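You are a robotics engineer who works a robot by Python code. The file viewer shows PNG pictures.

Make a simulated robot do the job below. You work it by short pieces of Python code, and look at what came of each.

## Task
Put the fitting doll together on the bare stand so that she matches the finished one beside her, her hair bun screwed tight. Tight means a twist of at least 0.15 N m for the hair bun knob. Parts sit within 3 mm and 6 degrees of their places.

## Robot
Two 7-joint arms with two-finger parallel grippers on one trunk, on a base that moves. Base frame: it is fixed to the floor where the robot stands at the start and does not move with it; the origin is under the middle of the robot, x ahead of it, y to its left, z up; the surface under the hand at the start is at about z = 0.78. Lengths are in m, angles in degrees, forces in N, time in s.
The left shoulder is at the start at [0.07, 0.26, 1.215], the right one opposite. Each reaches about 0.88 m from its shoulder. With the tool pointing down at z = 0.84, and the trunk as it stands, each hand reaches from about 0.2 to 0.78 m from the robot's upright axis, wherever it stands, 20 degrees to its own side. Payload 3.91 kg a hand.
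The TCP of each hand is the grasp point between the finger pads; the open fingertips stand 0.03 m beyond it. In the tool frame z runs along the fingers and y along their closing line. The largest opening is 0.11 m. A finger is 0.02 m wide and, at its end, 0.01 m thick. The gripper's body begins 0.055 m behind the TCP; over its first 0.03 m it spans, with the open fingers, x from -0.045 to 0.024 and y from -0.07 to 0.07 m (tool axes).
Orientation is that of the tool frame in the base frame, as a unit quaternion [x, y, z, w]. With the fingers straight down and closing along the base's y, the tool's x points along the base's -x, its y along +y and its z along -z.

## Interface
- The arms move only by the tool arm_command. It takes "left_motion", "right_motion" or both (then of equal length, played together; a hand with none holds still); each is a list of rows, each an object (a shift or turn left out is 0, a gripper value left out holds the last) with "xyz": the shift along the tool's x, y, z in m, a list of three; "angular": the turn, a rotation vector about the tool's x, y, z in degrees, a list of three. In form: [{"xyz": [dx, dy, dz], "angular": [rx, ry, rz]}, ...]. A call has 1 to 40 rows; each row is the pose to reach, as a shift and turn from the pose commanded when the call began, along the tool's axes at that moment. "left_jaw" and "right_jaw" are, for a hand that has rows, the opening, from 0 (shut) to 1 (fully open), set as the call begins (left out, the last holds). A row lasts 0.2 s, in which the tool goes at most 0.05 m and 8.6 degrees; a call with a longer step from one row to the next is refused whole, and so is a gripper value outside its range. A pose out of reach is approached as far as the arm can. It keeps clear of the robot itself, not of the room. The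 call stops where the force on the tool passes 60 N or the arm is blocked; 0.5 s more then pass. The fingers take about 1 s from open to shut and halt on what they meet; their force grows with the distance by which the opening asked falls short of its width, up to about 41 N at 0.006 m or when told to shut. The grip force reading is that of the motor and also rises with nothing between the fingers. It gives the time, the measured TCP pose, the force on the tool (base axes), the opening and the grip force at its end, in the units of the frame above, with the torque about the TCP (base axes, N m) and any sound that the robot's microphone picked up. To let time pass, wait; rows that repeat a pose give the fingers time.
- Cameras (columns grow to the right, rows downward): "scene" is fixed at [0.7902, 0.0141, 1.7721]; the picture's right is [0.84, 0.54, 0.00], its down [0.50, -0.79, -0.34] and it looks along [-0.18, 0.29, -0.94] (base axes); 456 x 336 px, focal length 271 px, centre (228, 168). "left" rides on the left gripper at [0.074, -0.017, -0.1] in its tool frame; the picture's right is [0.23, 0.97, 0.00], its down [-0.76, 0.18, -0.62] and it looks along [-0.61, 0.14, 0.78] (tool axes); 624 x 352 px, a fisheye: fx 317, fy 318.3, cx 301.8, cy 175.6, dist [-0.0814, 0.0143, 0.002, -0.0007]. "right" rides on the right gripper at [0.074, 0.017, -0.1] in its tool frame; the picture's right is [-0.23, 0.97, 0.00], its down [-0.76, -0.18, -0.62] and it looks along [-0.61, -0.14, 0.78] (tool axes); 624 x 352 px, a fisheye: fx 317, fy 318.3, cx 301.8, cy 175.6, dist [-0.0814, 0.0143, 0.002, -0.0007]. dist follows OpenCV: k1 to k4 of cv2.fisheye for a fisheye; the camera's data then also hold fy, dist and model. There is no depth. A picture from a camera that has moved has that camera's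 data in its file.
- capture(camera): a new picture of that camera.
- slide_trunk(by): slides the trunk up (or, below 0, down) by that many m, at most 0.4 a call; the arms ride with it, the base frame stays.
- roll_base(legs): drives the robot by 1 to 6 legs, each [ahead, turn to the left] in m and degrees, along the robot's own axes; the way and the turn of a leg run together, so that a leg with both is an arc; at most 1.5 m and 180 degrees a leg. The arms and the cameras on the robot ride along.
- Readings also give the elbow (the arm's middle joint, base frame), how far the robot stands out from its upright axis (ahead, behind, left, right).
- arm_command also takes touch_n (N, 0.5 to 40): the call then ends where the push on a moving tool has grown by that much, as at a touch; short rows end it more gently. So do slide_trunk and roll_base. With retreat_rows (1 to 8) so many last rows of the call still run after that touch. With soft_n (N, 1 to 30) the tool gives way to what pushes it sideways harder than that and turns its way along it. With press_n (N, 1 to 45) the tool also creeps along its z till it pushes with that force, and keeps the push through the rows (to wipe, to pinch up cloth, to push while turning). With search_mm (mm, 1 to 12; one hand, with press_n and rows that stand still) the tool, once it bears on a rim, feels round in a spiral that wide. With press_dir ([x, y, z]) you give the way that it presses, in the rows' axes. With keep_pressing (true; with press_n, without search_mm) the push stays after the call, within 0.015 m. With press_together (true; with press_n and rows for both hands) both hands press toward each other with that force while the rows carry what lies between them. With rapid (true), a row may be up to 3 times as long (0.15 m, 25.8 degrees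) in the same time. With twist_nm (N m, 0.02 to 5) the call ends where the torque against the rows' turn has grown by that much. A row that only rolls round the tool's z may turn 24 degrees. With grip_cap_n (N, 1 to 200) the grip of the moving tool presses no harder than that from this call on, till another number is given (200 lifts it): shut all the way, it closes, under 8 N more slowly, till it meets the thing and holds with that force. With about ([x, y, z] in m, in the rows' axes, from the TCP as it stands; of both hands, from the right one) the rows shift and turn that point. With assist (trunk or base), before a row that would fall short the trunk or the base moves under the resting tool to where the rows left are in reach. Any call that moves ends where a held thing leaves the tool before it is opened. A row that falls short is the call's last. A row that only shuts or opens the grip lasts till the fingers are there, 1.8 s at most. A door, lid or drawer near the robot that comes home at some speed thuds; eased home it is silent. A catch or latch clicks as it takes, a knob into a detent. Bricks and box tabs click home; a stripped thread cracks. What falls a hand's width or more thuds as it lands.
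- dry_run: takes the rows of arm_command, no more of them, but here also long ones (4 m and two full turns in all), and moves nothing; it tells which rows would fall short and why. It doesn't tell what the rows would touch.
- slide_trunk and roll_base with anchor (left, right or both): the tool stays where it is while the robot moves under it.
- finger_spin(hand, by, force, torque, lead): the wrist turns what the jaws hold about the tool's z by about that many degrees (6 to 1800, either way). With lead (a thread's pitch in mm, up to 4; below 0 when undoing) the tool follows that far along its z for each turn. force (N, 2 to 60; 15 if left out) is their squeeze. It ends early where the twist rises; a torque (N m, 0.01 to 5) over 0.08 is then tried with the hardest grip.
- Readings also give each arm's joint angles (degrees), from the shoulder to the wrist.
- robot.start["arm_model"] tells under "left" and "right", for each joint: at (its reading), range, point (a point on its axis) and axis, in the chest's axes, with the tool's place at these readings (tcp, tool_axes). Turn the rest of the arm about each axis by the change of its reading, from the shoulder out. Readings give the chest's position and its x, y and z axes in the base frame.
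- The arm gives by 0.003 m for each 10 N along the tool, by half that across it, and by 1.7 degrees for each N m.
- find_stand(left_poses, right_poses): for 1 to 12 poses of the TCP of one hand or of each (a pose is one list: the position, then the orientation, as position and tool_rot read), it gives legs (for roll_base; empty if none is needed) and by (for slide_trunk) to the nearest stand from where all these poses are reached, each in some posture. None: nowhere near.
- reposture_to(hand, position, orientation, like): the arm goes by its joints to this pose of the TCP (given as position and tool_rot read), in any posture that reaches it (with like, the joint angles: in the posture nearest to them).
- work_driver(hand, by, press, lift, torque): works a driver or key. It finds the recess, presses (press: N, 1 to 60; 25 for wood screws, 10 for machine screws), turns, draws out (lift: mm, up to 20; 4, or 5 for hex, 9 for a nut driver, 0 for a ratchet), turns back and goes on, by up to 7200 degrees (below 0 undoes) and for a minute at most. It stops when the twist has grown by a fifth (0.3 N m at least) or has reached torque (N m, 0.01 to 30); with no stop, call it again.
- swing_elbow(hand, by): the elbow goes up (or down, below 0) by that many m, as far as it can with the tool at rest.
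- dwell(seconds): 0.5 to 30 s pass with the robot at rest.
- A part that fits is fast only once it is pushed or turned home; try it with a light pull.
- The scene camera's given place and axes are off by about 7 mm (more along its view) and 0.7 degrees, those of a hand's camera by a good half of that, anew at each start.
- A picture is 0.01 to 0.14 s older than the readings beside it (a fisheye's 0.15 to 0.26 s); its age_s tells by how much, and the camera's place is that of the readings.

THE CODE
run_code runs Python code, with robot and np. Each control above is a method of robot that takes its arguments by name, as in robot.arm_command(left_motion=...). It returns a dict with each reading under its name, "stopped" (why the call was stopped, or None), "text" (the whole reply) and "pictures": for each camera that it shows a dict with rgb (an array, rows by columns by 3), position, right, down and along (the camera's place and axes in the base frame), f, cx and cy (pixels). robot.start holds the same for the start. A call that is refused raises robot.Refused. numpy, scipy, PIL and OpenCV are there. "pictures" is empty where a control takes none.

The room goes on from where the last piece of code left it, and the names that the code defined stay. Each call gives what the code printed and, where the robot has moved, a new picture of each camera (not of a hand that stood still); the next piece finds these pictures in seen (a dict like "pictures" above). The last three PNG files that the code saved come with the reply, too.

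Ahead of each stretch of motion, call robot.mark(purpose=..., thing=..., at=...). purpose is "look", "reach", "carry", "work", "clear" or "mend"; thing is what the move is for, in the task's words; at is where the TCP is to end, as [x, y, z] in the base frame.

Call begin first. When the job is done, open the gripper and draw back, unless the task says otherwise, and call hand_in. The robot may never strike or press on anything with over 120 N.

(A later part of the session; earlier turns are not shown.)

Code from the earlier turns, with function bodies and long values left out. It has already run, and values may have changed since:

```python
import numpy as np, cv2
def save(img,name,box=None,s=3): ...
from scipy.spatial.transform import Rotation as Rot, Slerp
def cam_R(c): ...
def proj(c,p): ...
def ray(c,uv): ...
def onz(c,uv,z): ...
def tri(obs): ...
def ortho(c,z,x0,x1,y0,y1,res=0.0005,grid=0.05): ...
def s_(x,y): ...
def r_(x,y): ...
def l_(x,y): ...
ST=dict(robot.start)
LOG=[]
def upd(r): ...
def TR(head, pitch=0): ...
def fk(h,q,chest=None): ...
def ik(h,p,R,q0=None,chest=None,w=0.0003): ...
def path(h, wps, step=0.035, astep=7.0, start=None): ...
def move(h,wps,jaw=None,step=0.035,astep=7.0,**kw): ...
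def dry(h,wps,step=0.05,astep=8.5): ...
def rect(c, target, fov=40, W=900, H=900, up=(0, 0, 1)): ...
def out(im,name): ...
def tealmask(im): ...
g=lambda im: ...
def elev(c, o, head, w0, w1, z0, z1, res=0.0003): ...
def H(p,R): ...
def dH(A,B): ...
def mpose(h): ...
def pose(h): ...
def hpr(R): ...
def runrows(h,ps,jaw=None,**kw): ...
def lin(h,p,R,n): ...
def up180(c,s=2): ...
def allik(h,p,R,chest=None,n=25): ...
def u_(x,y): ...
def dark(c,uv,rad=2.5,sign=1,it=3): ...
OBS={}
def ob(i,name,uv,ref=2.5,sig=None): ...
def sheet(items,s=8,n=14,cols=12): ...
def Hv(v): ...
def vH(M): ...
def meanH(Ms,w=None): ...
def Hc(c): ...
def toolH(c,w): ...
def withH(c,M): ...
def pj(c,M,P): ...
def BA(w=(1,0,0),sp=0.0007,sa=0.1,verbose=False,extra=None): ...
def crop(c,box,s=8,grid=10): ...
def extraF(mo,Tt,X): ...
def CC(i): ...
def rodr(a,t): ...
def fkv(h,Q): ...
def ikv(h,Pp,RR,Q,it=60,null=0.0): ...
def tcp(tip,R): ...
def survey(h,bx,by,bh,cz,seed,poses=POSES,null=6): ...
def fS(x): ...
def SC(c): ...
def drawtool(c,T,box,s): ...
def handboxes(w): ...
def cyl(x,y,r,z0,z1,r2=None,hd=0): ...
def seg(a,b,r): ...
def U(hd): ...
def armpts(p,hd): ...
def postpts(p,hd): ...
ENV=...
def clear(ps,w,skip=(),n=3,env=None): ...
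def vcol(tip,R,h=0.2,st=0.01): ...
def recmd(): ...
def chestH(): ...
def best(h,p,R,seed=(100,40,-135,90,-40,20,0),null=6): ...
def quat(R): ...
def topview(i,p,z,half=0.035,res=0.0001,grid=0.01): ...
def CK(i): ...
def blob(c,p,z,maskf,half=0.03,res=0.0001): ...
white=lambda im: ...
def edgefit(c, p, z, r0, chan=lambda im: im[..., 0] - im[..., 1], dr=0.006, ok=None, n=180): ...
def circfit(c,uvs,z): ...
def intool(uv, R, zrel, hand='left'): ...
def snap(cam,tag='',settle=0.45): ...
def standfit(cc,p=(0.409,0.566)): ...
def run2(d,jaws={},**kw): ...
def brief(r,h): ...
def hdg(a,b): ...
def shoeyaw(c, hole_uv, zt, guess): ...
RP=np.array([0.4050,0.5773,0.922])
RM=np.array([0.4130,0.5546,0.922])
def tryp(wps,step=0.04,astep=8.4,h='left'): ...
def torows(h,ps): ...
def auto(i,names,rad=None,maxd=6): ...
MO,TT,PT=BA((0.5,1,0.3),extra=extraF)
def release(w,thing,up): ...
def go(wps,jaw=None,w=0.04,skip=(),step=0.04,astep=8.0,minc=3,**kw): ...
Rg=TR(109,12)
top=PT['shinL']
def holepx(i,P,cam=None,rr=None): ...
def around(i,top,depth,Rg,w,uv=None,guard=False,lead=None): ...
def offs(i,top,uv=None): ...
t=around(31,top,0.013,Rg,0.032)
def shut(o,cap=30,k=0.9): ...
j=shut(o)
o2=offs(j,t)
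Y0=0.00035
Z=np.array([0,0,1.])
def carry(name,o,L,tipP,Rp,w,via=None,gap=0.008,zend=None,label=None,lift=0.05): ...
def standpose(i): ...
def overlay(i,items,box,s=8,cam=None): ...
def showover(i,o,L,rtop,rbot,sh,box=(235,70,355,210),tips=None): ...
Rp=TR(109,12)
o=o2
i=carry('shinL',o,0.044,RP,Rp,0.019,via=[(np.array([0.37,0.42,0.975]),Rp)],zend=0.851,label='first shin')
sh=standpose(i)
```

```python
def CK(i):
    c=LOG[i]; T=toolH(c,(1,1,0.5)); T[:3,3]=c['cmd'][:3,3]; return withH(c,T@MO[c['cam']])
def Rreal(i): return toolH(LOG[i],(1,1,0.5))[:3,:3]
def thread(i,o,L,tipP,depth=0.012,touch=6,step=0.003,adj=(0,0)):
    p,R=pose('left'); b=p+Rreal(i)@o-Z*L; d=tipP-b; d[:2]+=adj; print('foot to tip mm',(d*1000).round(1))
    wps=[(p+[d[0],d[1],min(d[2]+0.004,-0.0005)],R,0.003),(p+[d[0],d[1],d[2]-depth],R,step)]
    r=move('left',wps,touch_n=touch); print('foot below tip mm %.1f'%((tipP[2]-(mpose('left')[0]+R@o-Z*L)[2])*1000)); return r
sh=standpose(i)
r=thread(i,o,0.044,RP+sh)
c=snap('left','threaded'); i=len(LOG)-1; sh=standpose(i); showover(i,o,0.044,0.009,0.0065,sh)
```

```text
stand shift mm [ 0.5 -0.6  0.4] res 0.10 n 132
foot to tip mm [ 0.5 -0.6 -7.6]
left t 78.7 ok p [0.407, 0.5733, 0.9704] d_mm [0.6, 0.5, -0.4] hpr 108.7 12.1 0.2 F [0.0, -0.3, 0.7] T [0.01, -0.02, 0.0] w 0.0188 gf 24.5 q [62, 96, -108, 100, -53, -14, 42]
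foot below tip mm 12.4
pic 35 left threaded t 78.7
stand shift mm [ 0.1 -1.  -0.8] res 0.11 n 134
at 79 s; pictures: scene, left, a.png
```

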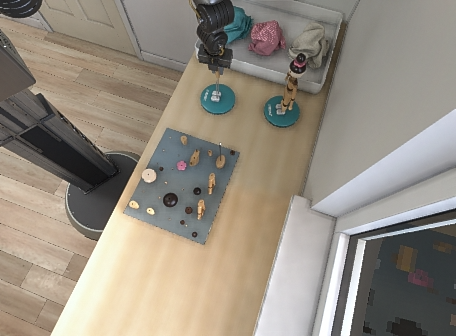

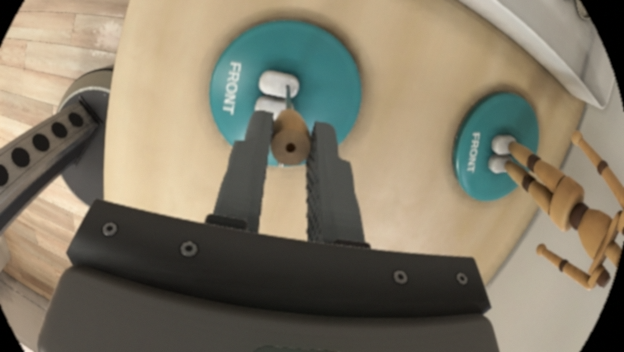

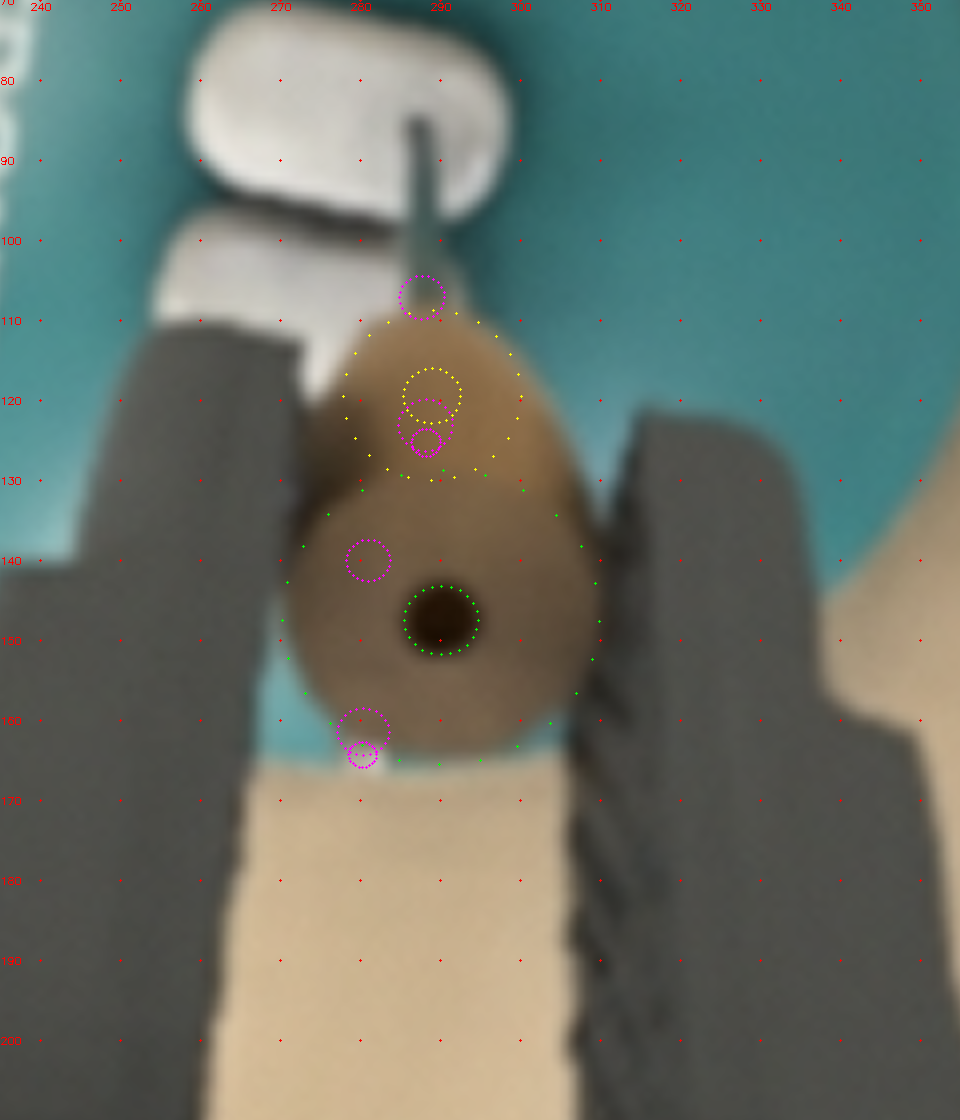

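```python
def slide(o,ztop,w,minc=2.0,touch=7,over=0.002,step=0.005,skip=()):
    p,R=pose('left'); F=np.array(ST['left_wrist_force']); rel=np.clip(F[:2]*0.00025,-0.001,0.001)*(np.abs(F[:2])>1.2)
    q=p+np.r_[rel,0]; z=ztop-(R@o)[2]-over
    while clear([(np.r_[q[:2],z],R)],w,('leg',)+tuple(skip))[0][2]<minc: z+=0.001
    print('goes to',round(z,4),'short of seat mm %.1f'%((z-(ztop-(R@o)[2]))*1000))
    return move('left',[(q-Z*0.004,R),(np.r_[q[:2],z],R)],step=step,touch_n=touch)
r=slide(o,0.851,0.019)
c=snap('left','shin down'); out(crop(c,(200,60,420,260),5),'a.png')
```

```text
goes to 0.8723 short of seat mm 5.0
left t 83.1 ok p [0.4064, 0.5722, 0.8715] d_mm [0.0, -0.6, -0.8] hpr 108.7 12.2 0.1 F [1.6, 1.7, -0.1] T [0.01, -0.12, -0.03] w 0.0188 gf 24.3 q [55, 82, -122, 86, -32, -10, 45]
pic 36 left shin down t 83.1
at 83 s; pictures: scene, left, a.png
```

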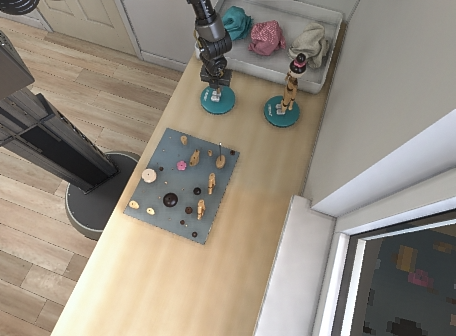

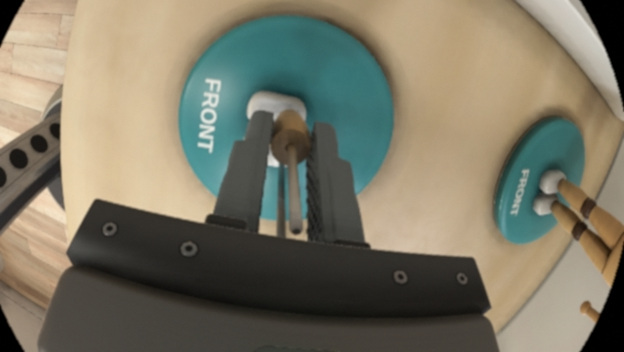

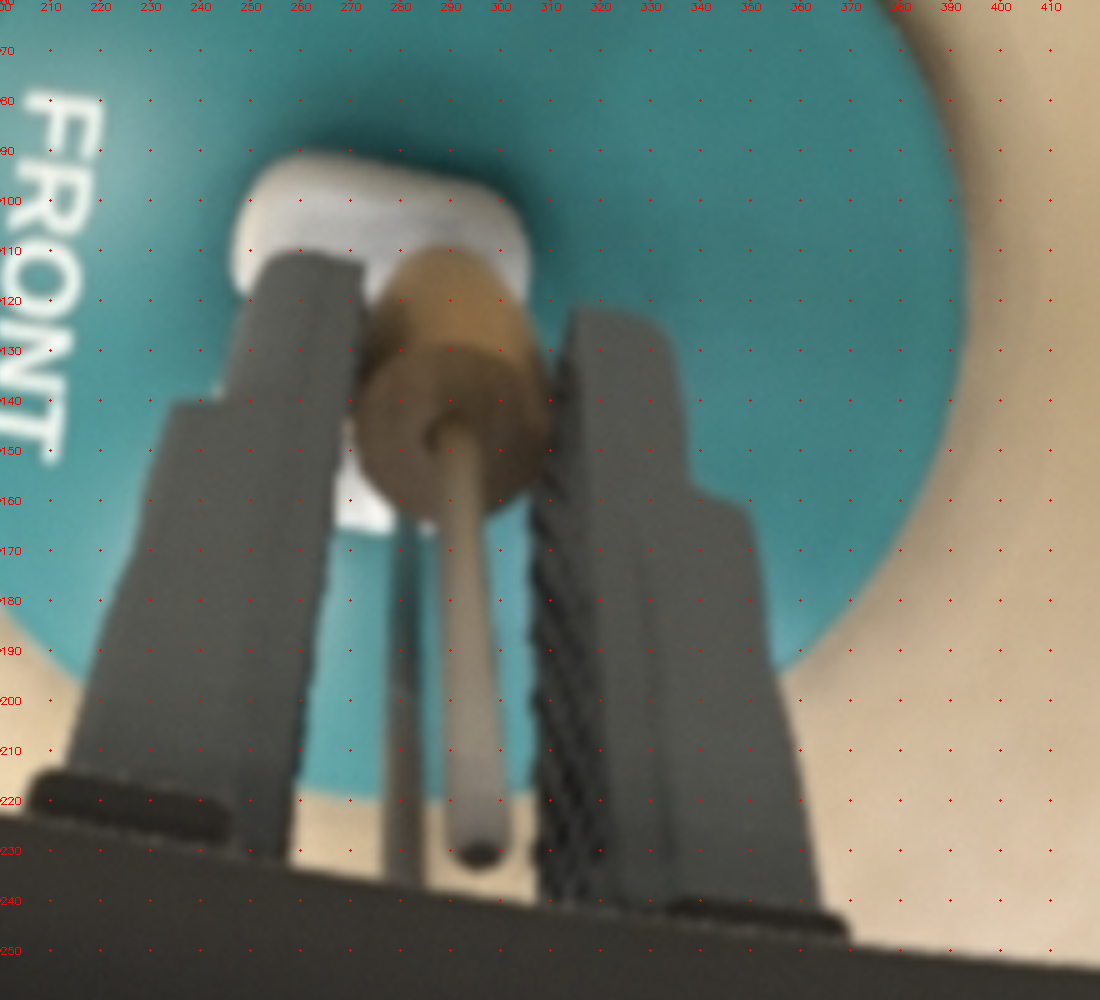

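```python
def reach(name,top,Rg,depth,w,up,label,via=None,pre_h=0.025):
    p0,R0=pose('left'); pre=tcp(top+Z*pre_h,Rg)
    robot.mark(purpose='reach',thing=label,at=tcp(top-Z*depth,Rg).tolist())
    d=pre-p0; dh=np.r_[d[:2],0]/np.linalg.norm(d[:2]); zt=p0[2]+up
    if via is None: via=[(np.r_[(p0+dh*0.08)[:2],zt+0.012],Rot.from_rotvec(0.15*Rot.from_matrix(Rg@R0.T).as_rotvec()).as_matrix()@R0)]
    wps=[(p0+Z*0.012,R0,0.012),(p0+Z*up,R0,0.035)]+via+[(pre-dh*0.03+Z*0.035,Rg),(pre+Z*0.006,Rg,0.025),(pre,Rg,0.01)]
    r=go(wps,w=w,jaw=w/0.11); c=snap('left','pre '+name); i=len(LOG)-1; uv=proj(CK(i),top)[0]; print(uv.round(1))
    out(crop(c,(uv[0]-60,uv[1]-60,uv[0]+60,uv[1]+60),7),'a.png'); return i
p0,R0=release(0.032,'first shin',0.1)
c=snap('left','released'); out(crop(c,(200,60,420,260),4),'b.png')
ENV['leg']=np.vstack([ENV['leg'],cyl(*RP[:2],.0097,.807,.851)])
Rg=TR(85,12); top=PT['shinR'].copy(); top[2]=0.827
i=reach('shinR',top,Rg,0.013,0.032,0.10,'second shin')
```

```text
left t 83.6 ok p [0.4042, 0.5718, 0.8715] d_mm [-2.2, -1.0, -0.8] hpr 108.7 12.2 0.1 F [-1.0, -0.5, -1.1] T [-0.02, 0.04, 0.01] w 0.0327 gf 0.0 q [55, 81, -122, 87, -32, -11, 46]
pic 37 left released t 83.6
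22 every row is in reach
[('rodP', 'finger', 13.9), ('rodM', 'finger', 14.8), ('shinR', 'finger', 21.9)]
left t 88.5 ok p [0.4722, 0.0161, 0.8812] d_mm [-1.2, -2.0, -0.1] hpr 85.0 12.3 -0.1 F [-0.2, 0.3, 0.5] T [-0.03, -0.02, -0.03] w 0.0327 gf 0.0 q [71, 12, -118, 85, -69, -16, 91]
pic 38 left pre shinR t 88.5
[289.5 118.8]
at 89 s; pictures: scene, left, b.png, a.png
```

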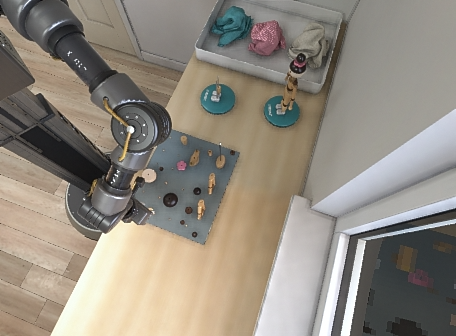

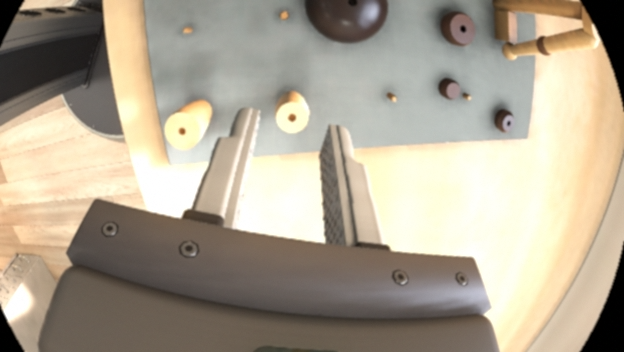

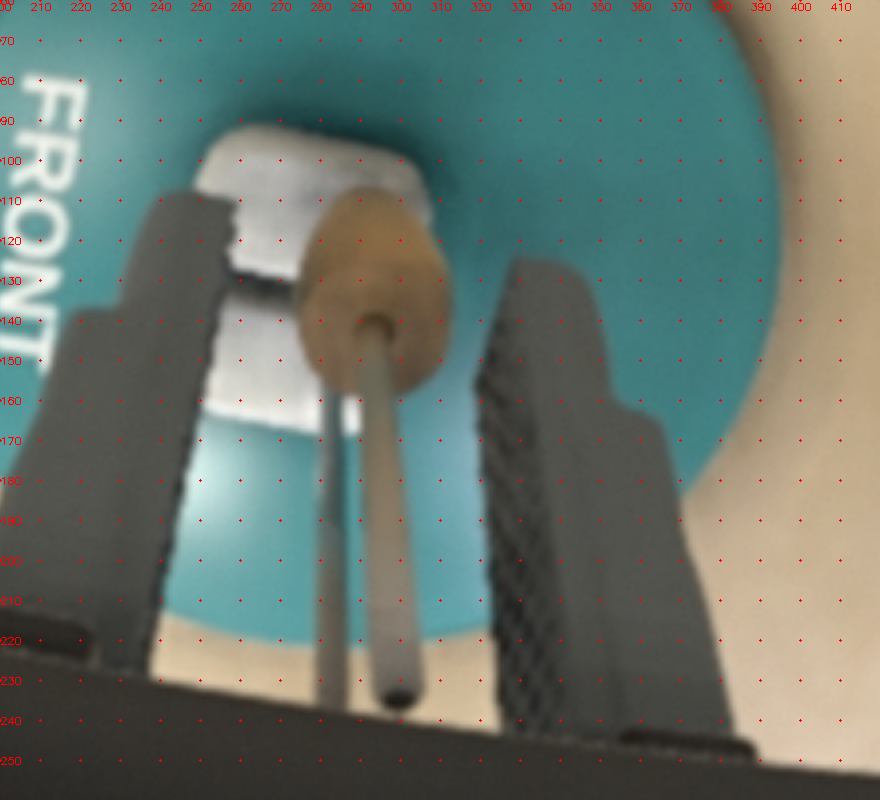

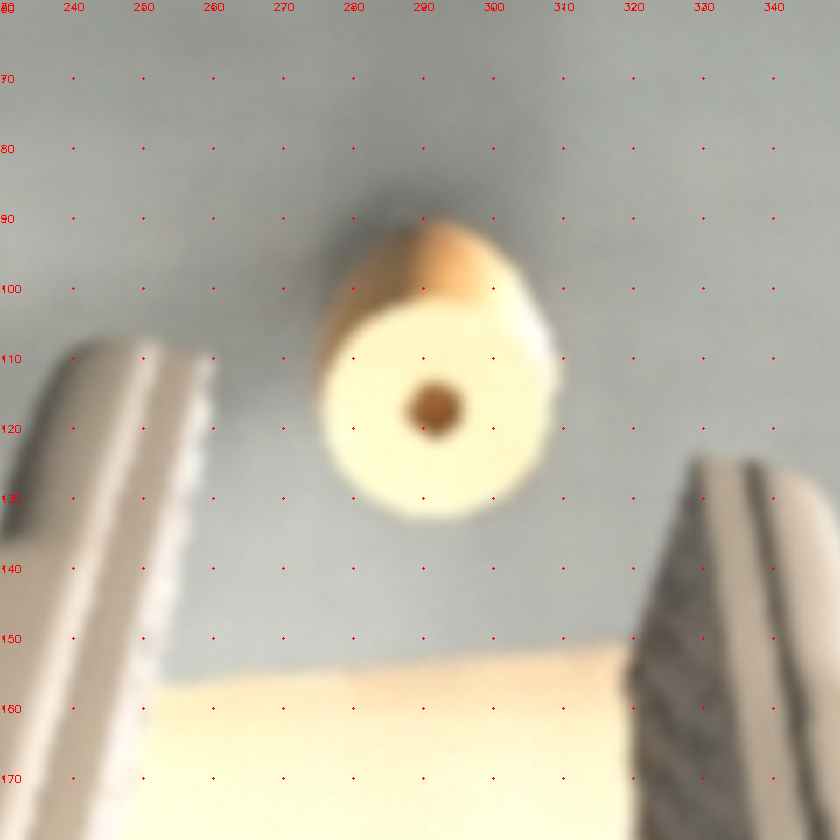

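```python
def shut(o,cap=30,k=0.85):
    p,R=pose('left'); e=o[1]-Y0; q=p+R[:,1]*e*k*(abs(e)>0.0003)
    r=runrows('left',[(q,R)]*2,jaw=0,grip_cap_n=cap); c=snap('left','gripped'); return len(LOG)-1
def offs(i,top,uv=None):
    uv=holepx(i,top) if uv is None else uv; p,R=pose('left'); t=onz(CK(i),uv,top[2]); o=Rreal(i).T@(t-p); print('px',np.round(uv,1),'in tool mm',(o*1000).round(1)); return o
def grab(i,top,depth,Rg,w,box=(245,95,335,185),**kw):
    t=around(i,top,depth,Rg,w,**kw); i=len(LOG)-1; o=offs(i,t); j=shut(o); o=offs(j,t)
    out(np.hstack([crop(LOG[i],box,7),crop(LOG[j],box,7)]),'b.png'); return o
ob(38,'thighR',(181.7,131.3),3); auto(38,['shinR','waist','kneeR']); ob(38,'hair',(352.5,2),0,1.5); OBS.pop((38,'hair'))
o=grab(i,top,0.013,Rg,0.032)
i=carry('shinR',o,0.044,RM,Rp,0.019,via=[(np.array([0.455,0.15,0.95]),TR(92,12)),(np.array([0.425,0.40,0.995]),TR(105,12))],zend=0.851,label='second shin')
sh=standpose(i); showover(i,o,0.044,0.009,0.0065,sh)
```

```text
shinR [1.  1.2]; waist [1.4 0.6]; kneeR [-5.6 -5.6]; 
top seen [291.8 117.4] [0.4751 0.0253 0.827 ]
[('shinR', 'finger', 1.9), ('thighR', 'finger', 25.0), ('hair', 'finger', 38.4)]
left t 89.9 ok p [0.476, 0.0196, 0.8426] d_mm [1.3, -1.1, -0.7] hpr 85.0 12.3 -0.1 F [0.1, 0.7, -0.5] T [-0.02, 0.0, -0.03] w 0.0327 gf 0.0 q [67, 11, -120, 78, -65, -16, 86]
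pic 39 left around t 89.9
px [286.4 148.8] in tool mm [-0.5 -1.1 16.6]
left t 90.8 ok p [0.4735, 0.0199, 0.8434] d_mm [0.0, -0.9, 0.1] hpr 85.0 12.2 -0.2 F [0.9, 0.7, 0.0] T [-0.02, 0.0, -0.01] w 0.0185 gf 27.0 q [68, 11, -121, 78, -64, -16, 87]
pic 40 left gripped t 90.8
px [286.5 158.7] in tool mm [-5.2 -0.1 15.6]
20 every row is in reach
[('thighR', 'finger', 35.3), ('rodM', 'finger', 36.6), ('rodP', 'finger', 41.0)]
left t 95.4 ok p [0.4138, 0.5566, 0.9903] d_mm [1.3, 0.3, -0.0] hpr 108.8 12.1 0.2 F [-0.9, 0.5, -0.1] T [0.0, 0.01, 0.01] w 0.0184 gf 24.4 q [85, 97, -122, 103, -62, -16, 44]
pic 41 left over shinR t 95.4
stand shift mm [ 0.  -1.2  0.2] res 0.12 n 117
at 95 s; pictures: scene, left, b.png, a.png
```

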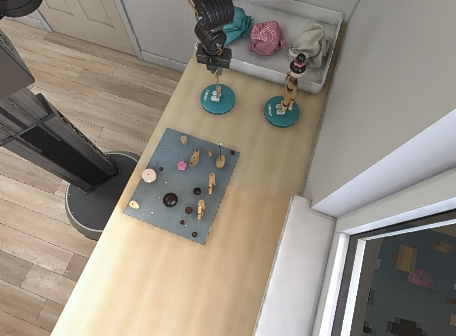

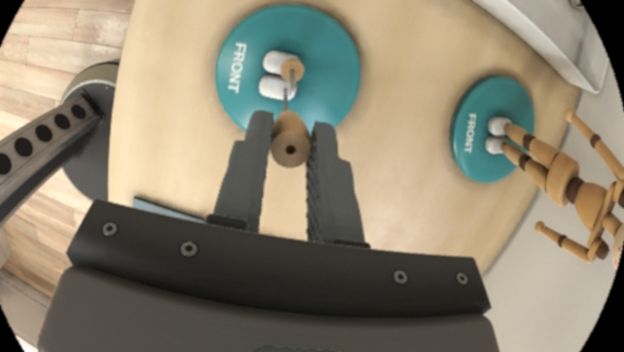

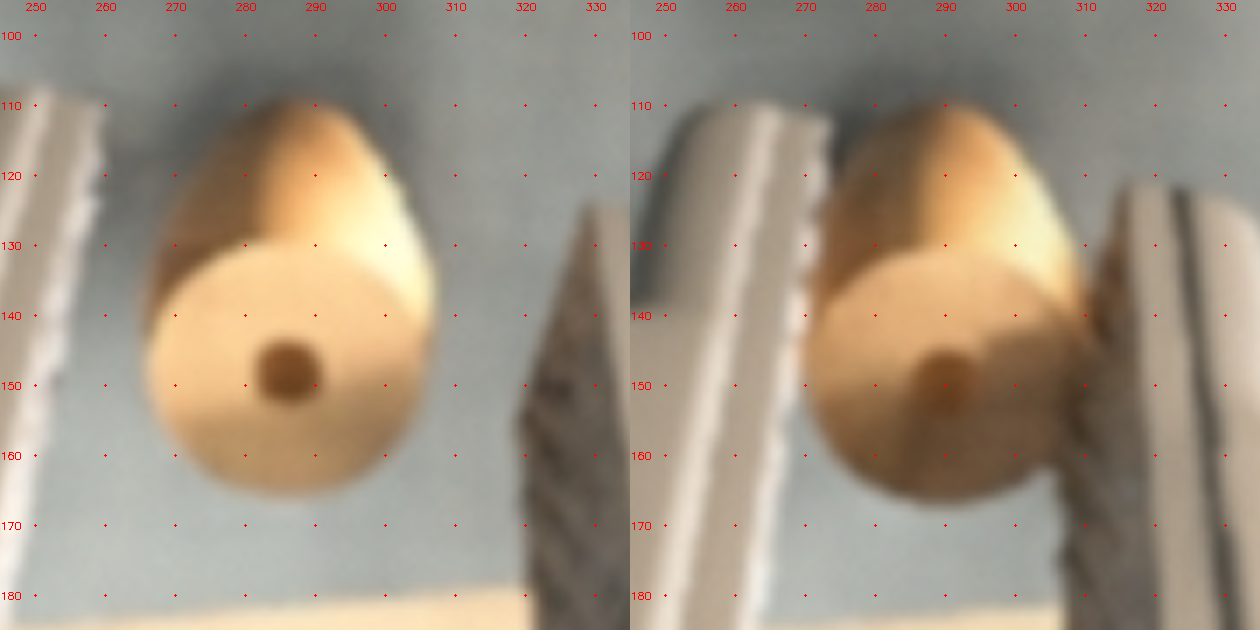

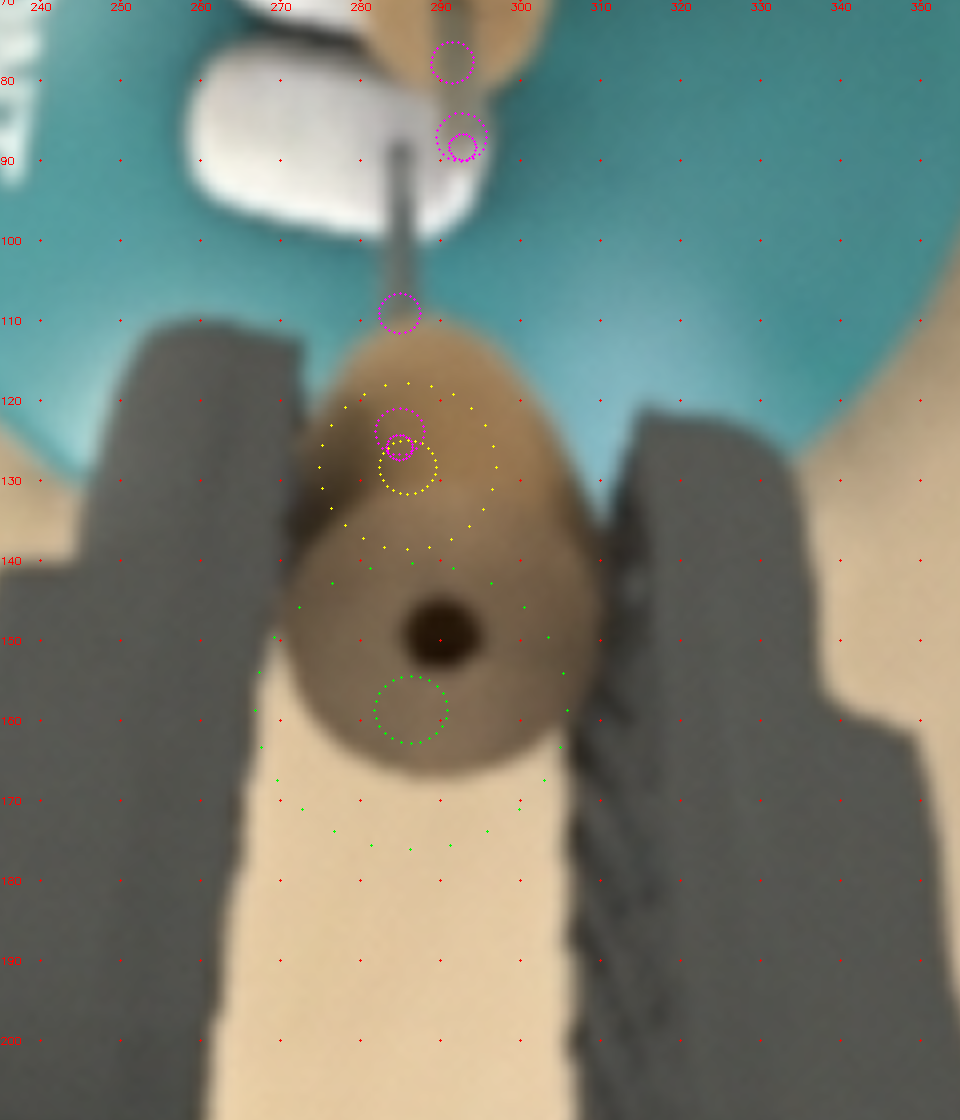

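```python
def reo(i,o,uv=None,near=None):
    p,R=pose('left'); t=p+Rreal(i)@o
    if near is not None: uv=dark(LOG[i],near,5.3)
    return offs(i,t,uv)
o=reo(i,o,near=(290,149.3))
p,R=pose('left'); d=RM+sh-(p+Rreal(i)@o-Z*0.044); print(d)
r=move('left',[(p+[d[0],d[1],-0.002],R)],step=0.003)
c=snap('left','over M'); i=len(LOG)-1; sh=standpose(i); showover(i,o,0.044,0.009,0.0065,sh)
```

```text
px [290.2 149.3] in tool mm [-0.4  0.6 16.6]
[ 0.00087276 -0.00608905 -0.0078418 ]
left t 96.3 ok p [0.4142, 0.5492, 0.9897] d_mm [0.8, -1.1, 1.4] hpr 108.8 12.0 0.2 F [-0.4, -0.6, -0.6] T [0.0, 0.03, -0.01] w 0.0184 gf 24.5 q [84, 97, -122, 104, -62, -17, 45]
pic 42 left over M t 96.3
stand shift mm [-0.3 -1.9 -1.1] res 0.13 n 111
at 96 s; pictures: scene, left, a.png
```

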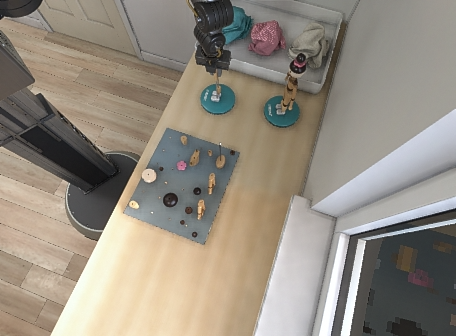

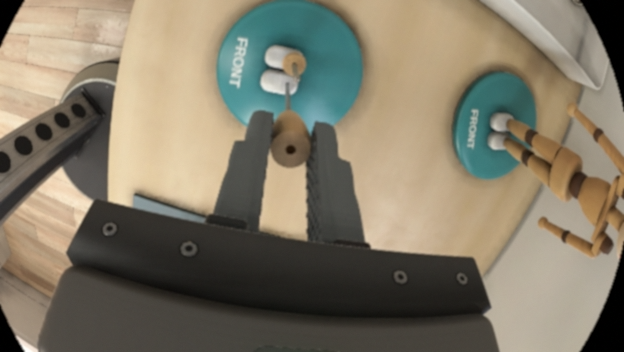

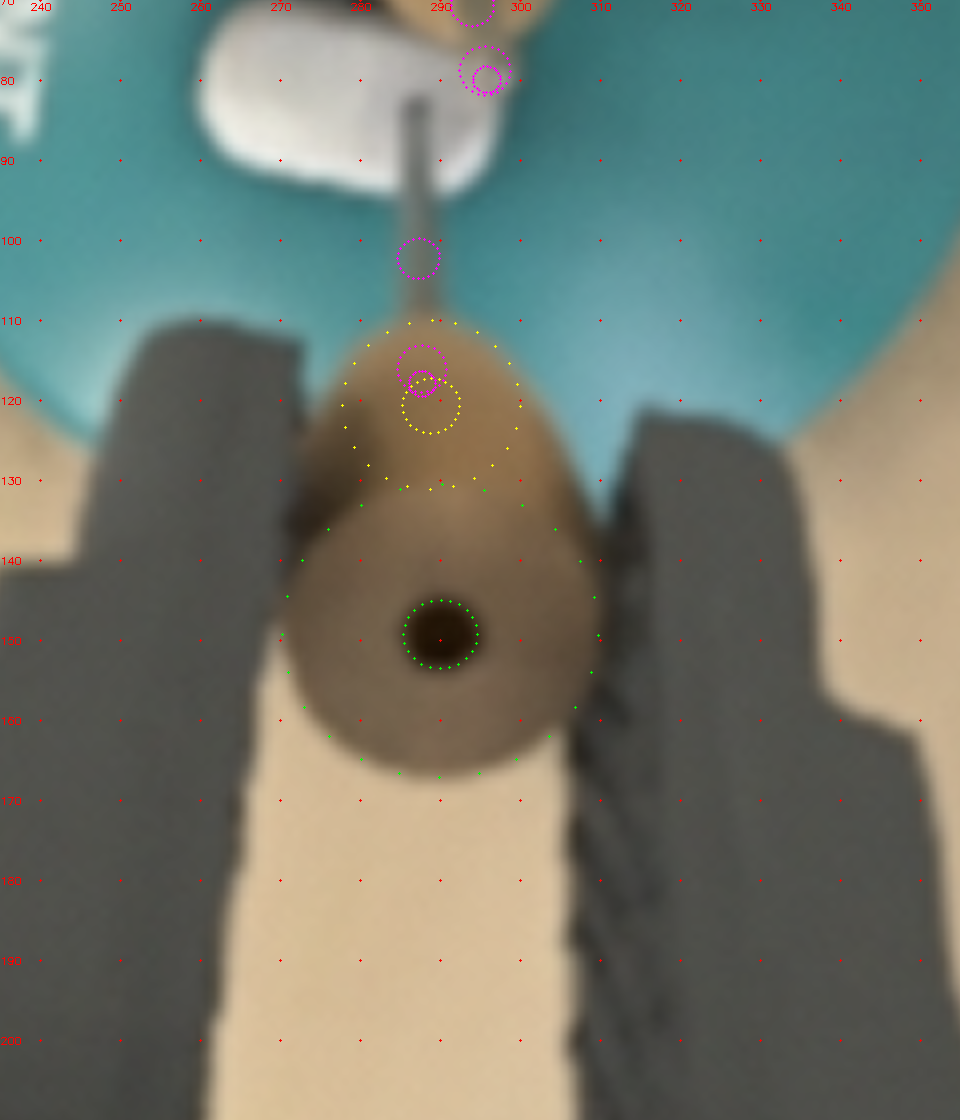

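```python
r=thread(i,o,0.044,RM+sh,adj=(0.0002,0))
if not r['stopped']:
    r=slide(o,0.851,0.019)
    p0,R0=release(0.032,'second shin',0.1)
    c=snap('left','released'); out(crop(c,(200,30,420,260),4),'b.png')
    ENV['leg']=np.vstack([ENV['leg'],cyl(*RM[:2],.0097,.807,.851)])
for hd in(-71,-60,-45,-30,-15,180,195):
    print(hd,[clear(vcol(PT['kneeL']*[1,1,0]+Z*0.788,TR(hd,pt_)),0.032,('kneeL',),2) for pt_ in(12,20)])
```

```text
foot to tip mm [-0.1 -0.7 -7.1]
left t 98.3 ok p [0.4134, 0.5489, 0.9695] d_mm [0.1, -0.7, 0.2] hpr 108.8 12.0 0.3 F [1.8, 0.0, 0.4] T [-0.02, -0.13, 0.01] w 0.0184 gf 24.8 q [82, 94, -125, 102, -56, -17, 45]
foot below tip mm 11.8
goes to 0.8674 short of seat mm 0.0
left t 103.0 ok p [0.415, 0.5495, 0.8662] d_mm [1.3, -0.1, -1.2] hpr 108.9 12.1 0.2 F [1.8, 1.6, 0.4] T [0.04, -0.04, 0.01] w 0.0184 gf 24.3 q [61, 80, -127, 89, -33, -12, 49]
left t 103.5 ok p [0.4125, 0.5494, 0.8678] d_mm [-1.2, -0.2, 0.4] hpr 108.7 12.1 -0.3 F [-0.2, 0.6, 0.8] T [-0.02, 0.01, -0.03] w 0.0317 gf 0.1 q [61, 80, -127, 89, -34, -12, 48]
pic 43 left released t 103.5
-71 [[('hips', 'finger', 16.0), ('neck', 'finger', 53.3)], [('hips', 'finger', 16.3), ('neck', 'finger', 54.7)]]
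-60 [[('hips', 'finger', 12.7), ('neck', 'finger', 53.0)], [('hips', 'finger', 12.9), ('neck', 'finger', 53.4)]]
-45 [[('hips', 'wrist2', 6.4), ('neck', 'finger', 50.9)], [('hips', 'finger', 10.9), ('neck', 'finger', 50.7)]]
-30 [[('hips', 'wrist2', -1.9), ('neck', 'finger', 48.1)], [('hips', 'finger', 9.7), ('neck', 'finger', 46.5)]]
-15 [[('hips', 'wrist2', -0.1), ('neck', 'finger', 49.0)], [('hips', 'wrist2', 2.4), ('neck', 'finger', 45.6)]]
180 [[('hips', 'wrist2', -2.6), ('neck', 'finger', 60.6)], [('hips', 'finger', 10.9), ('neck', 'finger', 60.9)]]
195 [[('hips', 'wrist2', 8.6), ('neck', 'finger', 66.5)], [('hips', 'finger', 12.9), ('neck', 'finger', 66.8)]]
at 104 s; pictures: scene, left, b.png
```

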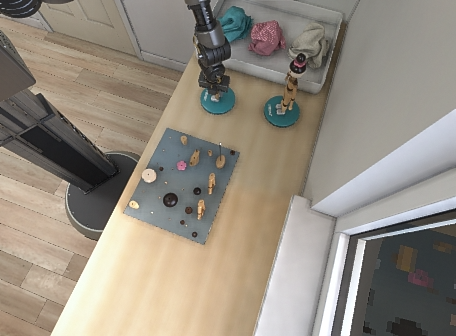

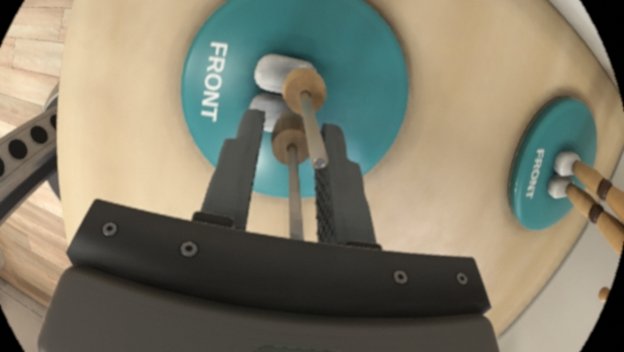

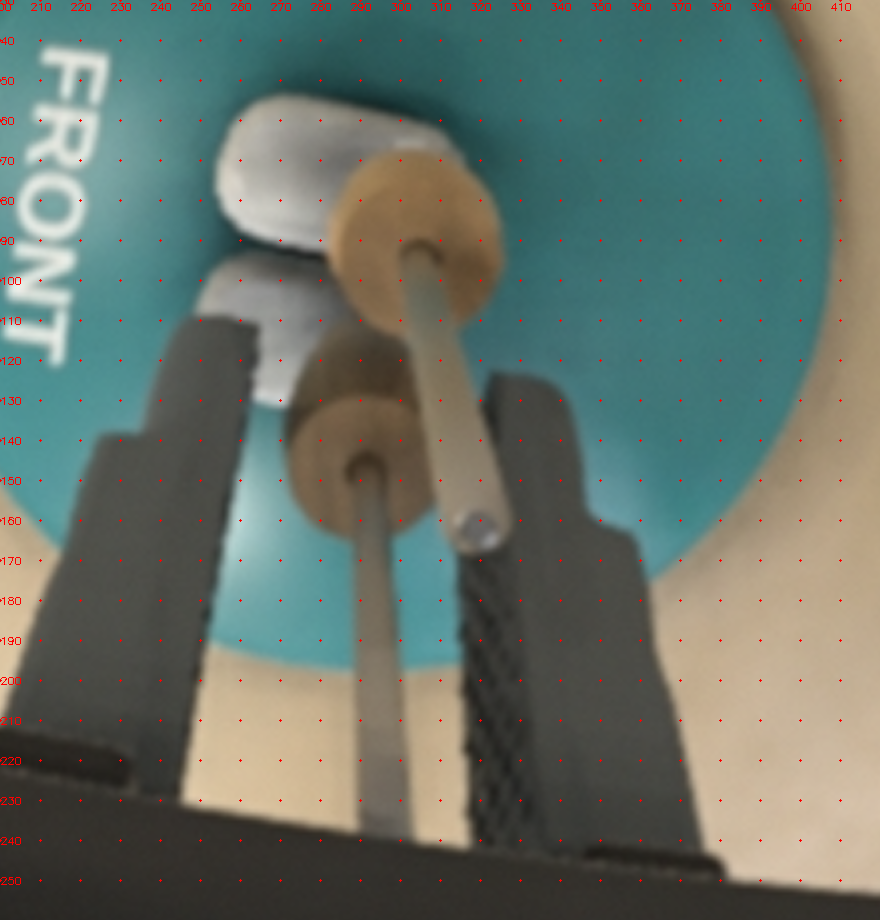

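```python
Rg=TR(197,20); top=PT['kneeL'].copy(); top[2]=0.7995
i=reach('kneeL',top,Rg,0.011,0.030,0.10,'first knee',via=[(np.array([0.50,0.52,0.985]),TR(150,16)),(np.array([0.595,0.43,0.94]),TR(195,20)),(np.array([0.607,0.40,0.90]),Rg)],pre_h=0.03)
```

```text
22 every row is in reach
[('rodM', 'finger', 12.1), ('hips', 'cam', 14.8), ('rodP', 'finger', 17.0)]
left t 108.6 ok p [0.6065, 0.3875, 0.858] d_mm [0.3, 1.0, 0.3] hpr -162.8 20.1 0.0 F [-1.1, -0.4, 0.3] T [0.02, -0.01, 0.02] w 0.0296 gf 0.0 q [60, 35, -131, 19, -56, 52, 127]
pic 44 left pre kneeL t 108.6
[287.8 123.1]
at 109 s; pictures: scene, left, a.png
```

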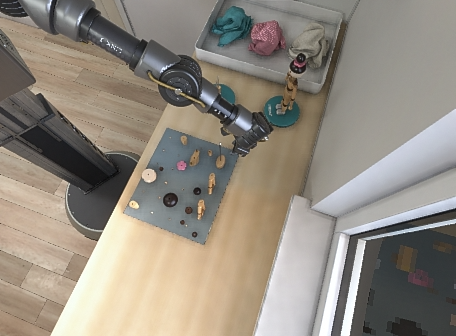

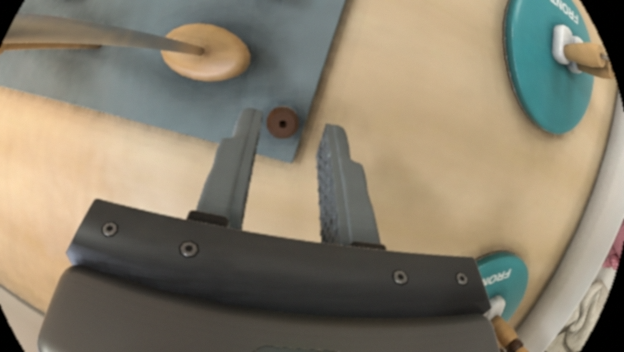

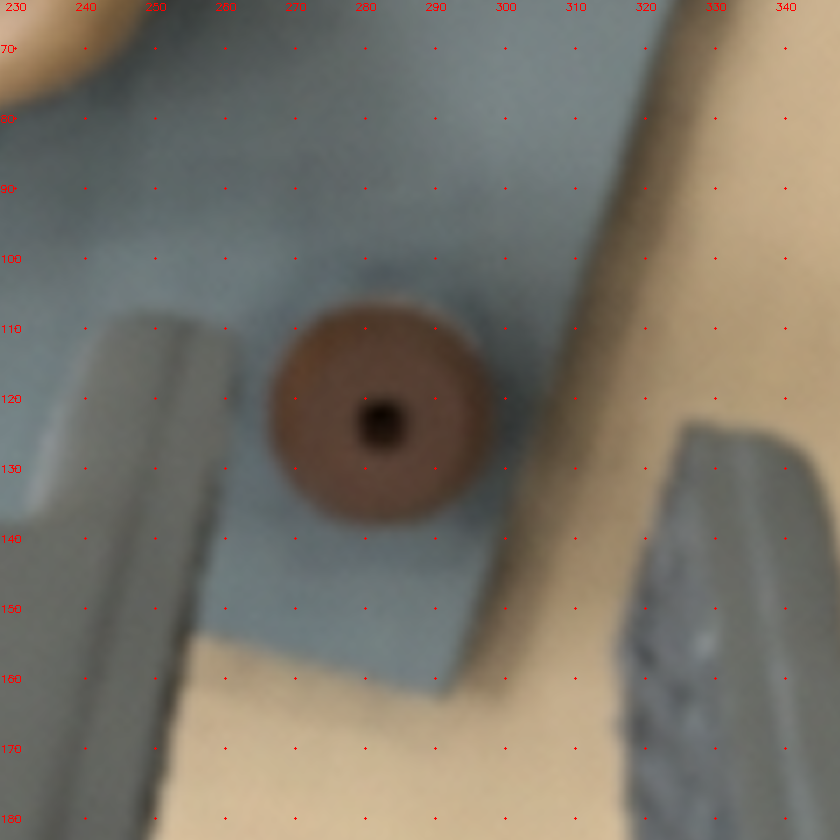

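```python
t=onz(CK(44),dark(LOG[44],(282.5,123.7),4),0.7995); print(t,ST['chest position'])
pg=tcp(t-Z*0.010+0.003*U(197),Rg); print(pg); tryp([(pg,Rg)]); print(best('left',pg,Rg,seed=ST['left_joint angles'],null=0))
```

```text
[0.59809522 0.38076805 0.7995    ] [0.0009, 0.0002, 1.4045]
[0.60503857 0.38289085 0.81769078]
2 every row is in reach
(array([  53.4,   31.2, -143.8,   12.6,  -33.5,   62.3,  146.8]), np.float64(0.0), array([0.455, 0.303, 1.186]))
at 109 s; pictures: scene
```

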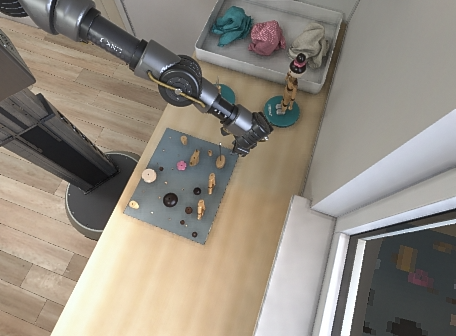

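```python
p0,_=pose('left')
r=move('left',[(np.r_[pg[:2],p0[2]-0.012],Rg,0.005),(pg,Rg,0.005)],touch_n=3)
c=snap('left','around knee'); i=len(LOG)-1; o=offs(i,t); out(crop(c,(235,85,355,185),8),'a.png'); print(ST['chest position'])
```

```text
left t 111.2 STOP p [0.6053, 0.3822, 0.8197] d_mm [0.3, -0.7, -0.0] hpr -162.8 20.3 0.0 F [0.0, 0.4, 0.0] T [-0.02, 0.03, 0.02] w 0.0296 gf 0.1 q [54, 32, -144, 14, -34, 62, 147]
   > stopped in row 9 (left hand): the force on the tool changed by as much as was asked; the commanded pose now lies on the row's line, as far along as the tool got
pic 45 left around knee t 111.2
px [295.3 145.2] in tool mm [-0.7  3.  21.3]
[0.0004, 0.0004, 1.4045]
at 111 s; pictures: scene, left, a.png
```

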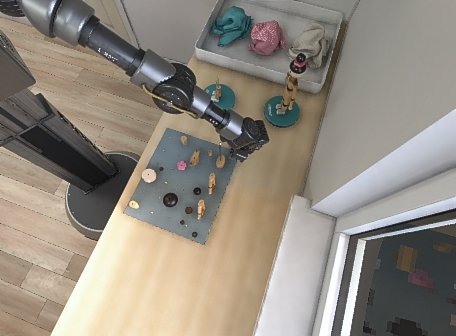

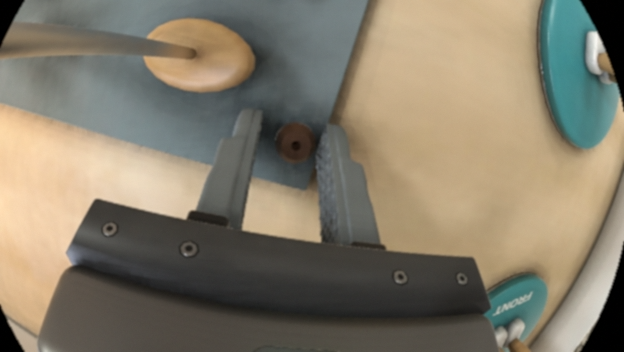

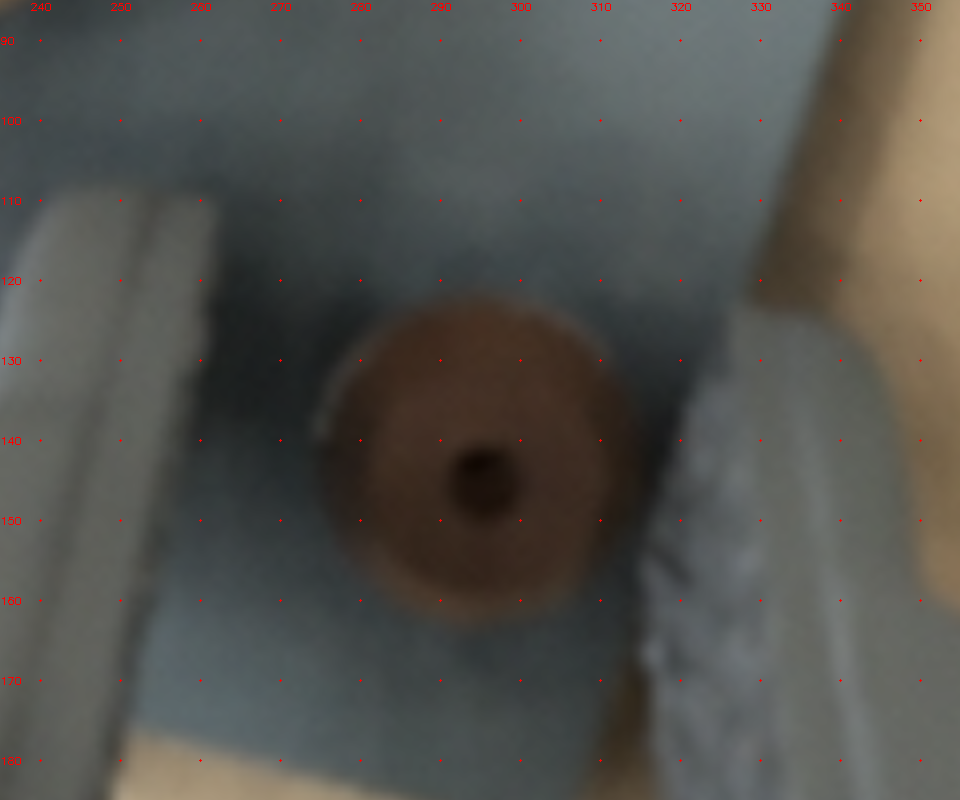

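```python
def carry(name,o,L,tipP,Rp,w,via=None,gap=0.007,zend=None,label=None,lift=0.05,minc=3):
    ENV.pop(name,None); p0,R0=pose('left')
    pt=tipP+Z*(L+gap)-Rp@o
    last=via[-1][0] if via else p0
    d=pt-last; dh=np.r_[d[:2],0]/np.linalg.norm(d[:2])
    wps=[(p0+Z*0.012,R0,0.012),(p0+Z*lift,R0,0.03)]+(via or [])+[(pt-dh*0.03+Z*0.016,Rp),(pt+Z*0.009-dh*0.008,Rp,0.025),(pt+Z*0.004,Rp),(pt+Z*0.001,Rp),(pt,Rp)]
    robot.mark(purpose='carry',thing=label or name,at=(np.r_[pt[:2],(zend-(Rp@o)[2]) if zend else pt[2]]).tolist())
    r=go(wps,w=w,minc=minc); c=snap('left','over '+name); return len(LOG)-1
def reach(name,top,Rg,depth,w,up,label,via=None,pre_h=0.025,box=60,minc=3):
    p0,R0=pose('left'); pre=tcp(top+Z*pre_h,Rg)
    robot.mark(purpose='reach',thing=label,at=tcp(top-Z*depth,Rg).tolist())
    d=pre-p0; dh=np.r_[d[:2],0]/np.linalg.norm(d[:2]); zt=p0[2]+up
    if via is None: via=[(np.r_[(p0+dh*0.08)[:2],zt+0.012],Rot.from_rotvec(0.15*Rot.from_matrix(Rg@R0.T).as_rotvec()).as_matrix()@R0)]
    d=pre-via[-1][0]; dh=np.r_[d[:2],0]/max(np.linalg.norm(d[:2]),0.03)
    wps=[(p0+Z*0.012,R0,0.012),(p0+Z*up,R0,0.035)]+via+[(pre-dh*0.025+Z*0.04,Rg),(pre-dh*0.004+Z*0.018,Rg,0.035),(pre+Z*0.006,Rg),(pre+Z*0.001,Rg),(pre,Rg)]
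    r=go(wps,w=w,jaw=w/0.11,minc=minc); c=snap('left','pre '+name); i=len(LOG)-1; uv=proj(CK(i),top)[0]; print(uv.round(1))
    out(crop(c,(uv[0]-box,uv[1]-box,uv[0]+box,uv[1]+box),420//box),'a.png'); return i
p,R=pose('left'); q=p+R[:,1]*(o[1]-Y0)+Z*0.0005
r=runrows('left',[(q,R)]*3,jaw=0,grip_cap_n=30); c=snap('left','gripped'); j=len(LOG)-1; o=offs(j,t)
out(np.hstack([crop(LOG[j-1],(245,95,335,185),7),crop(LOG[j],(245,95,335,185),7)]),'b.png')
Rp=TR(109,20)
i=carry('kneeL',o,0.015,RP,Rp,0.019,via=[(np.array([0.60,0.43,0.91]),TR(190,20)),(np.array([0.50,0.53,0.975]),TR(140,20))],zend=0.866,label='first knee')
sh=standpose(i); showover(i,o,0.015,0.007,0.007,sh)
```

```text
left t 112.2 ok p [0.604, 0.3853, 0.8211] d_mm [-0.3, -0.1, 0.9] hpr -162.8 20.3 0.0 F [0.5, -0.1, 0.5] T [-0.03, -0.03, 0.01] w 0.018 gf 27.1 q [55, 32, -144, 16, -34, 61, 147]
pic 46 left gripped t 112.2
px [276.4 135.5] in tool mm [ 1.7 -6.6 22.7]
20 every row is in reach
[('rodP', 'finger', 11.9), ('hips', 'cam', 14.3), ('rodM', 'finger', 17.0)]
left t 116.4 ok p [0.4153, 0.5707, 0.9652] d_mm [1.0, 0.1, 0.5] hpr 108.9 20.0 0.0 F [0.3, 0.3, 0.2] T [0.04, 0.02, -0.01] w 0.018 gf 27.4 q [81, 90, -126, 99, -60, -20, 49]
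pic 47 left over kneeL t 116.4
stand shift mm [-0.8 -0.1 -1.5] res 0.12 n 141
at 116 s; pictures: scene, left, b.png, a.png
```

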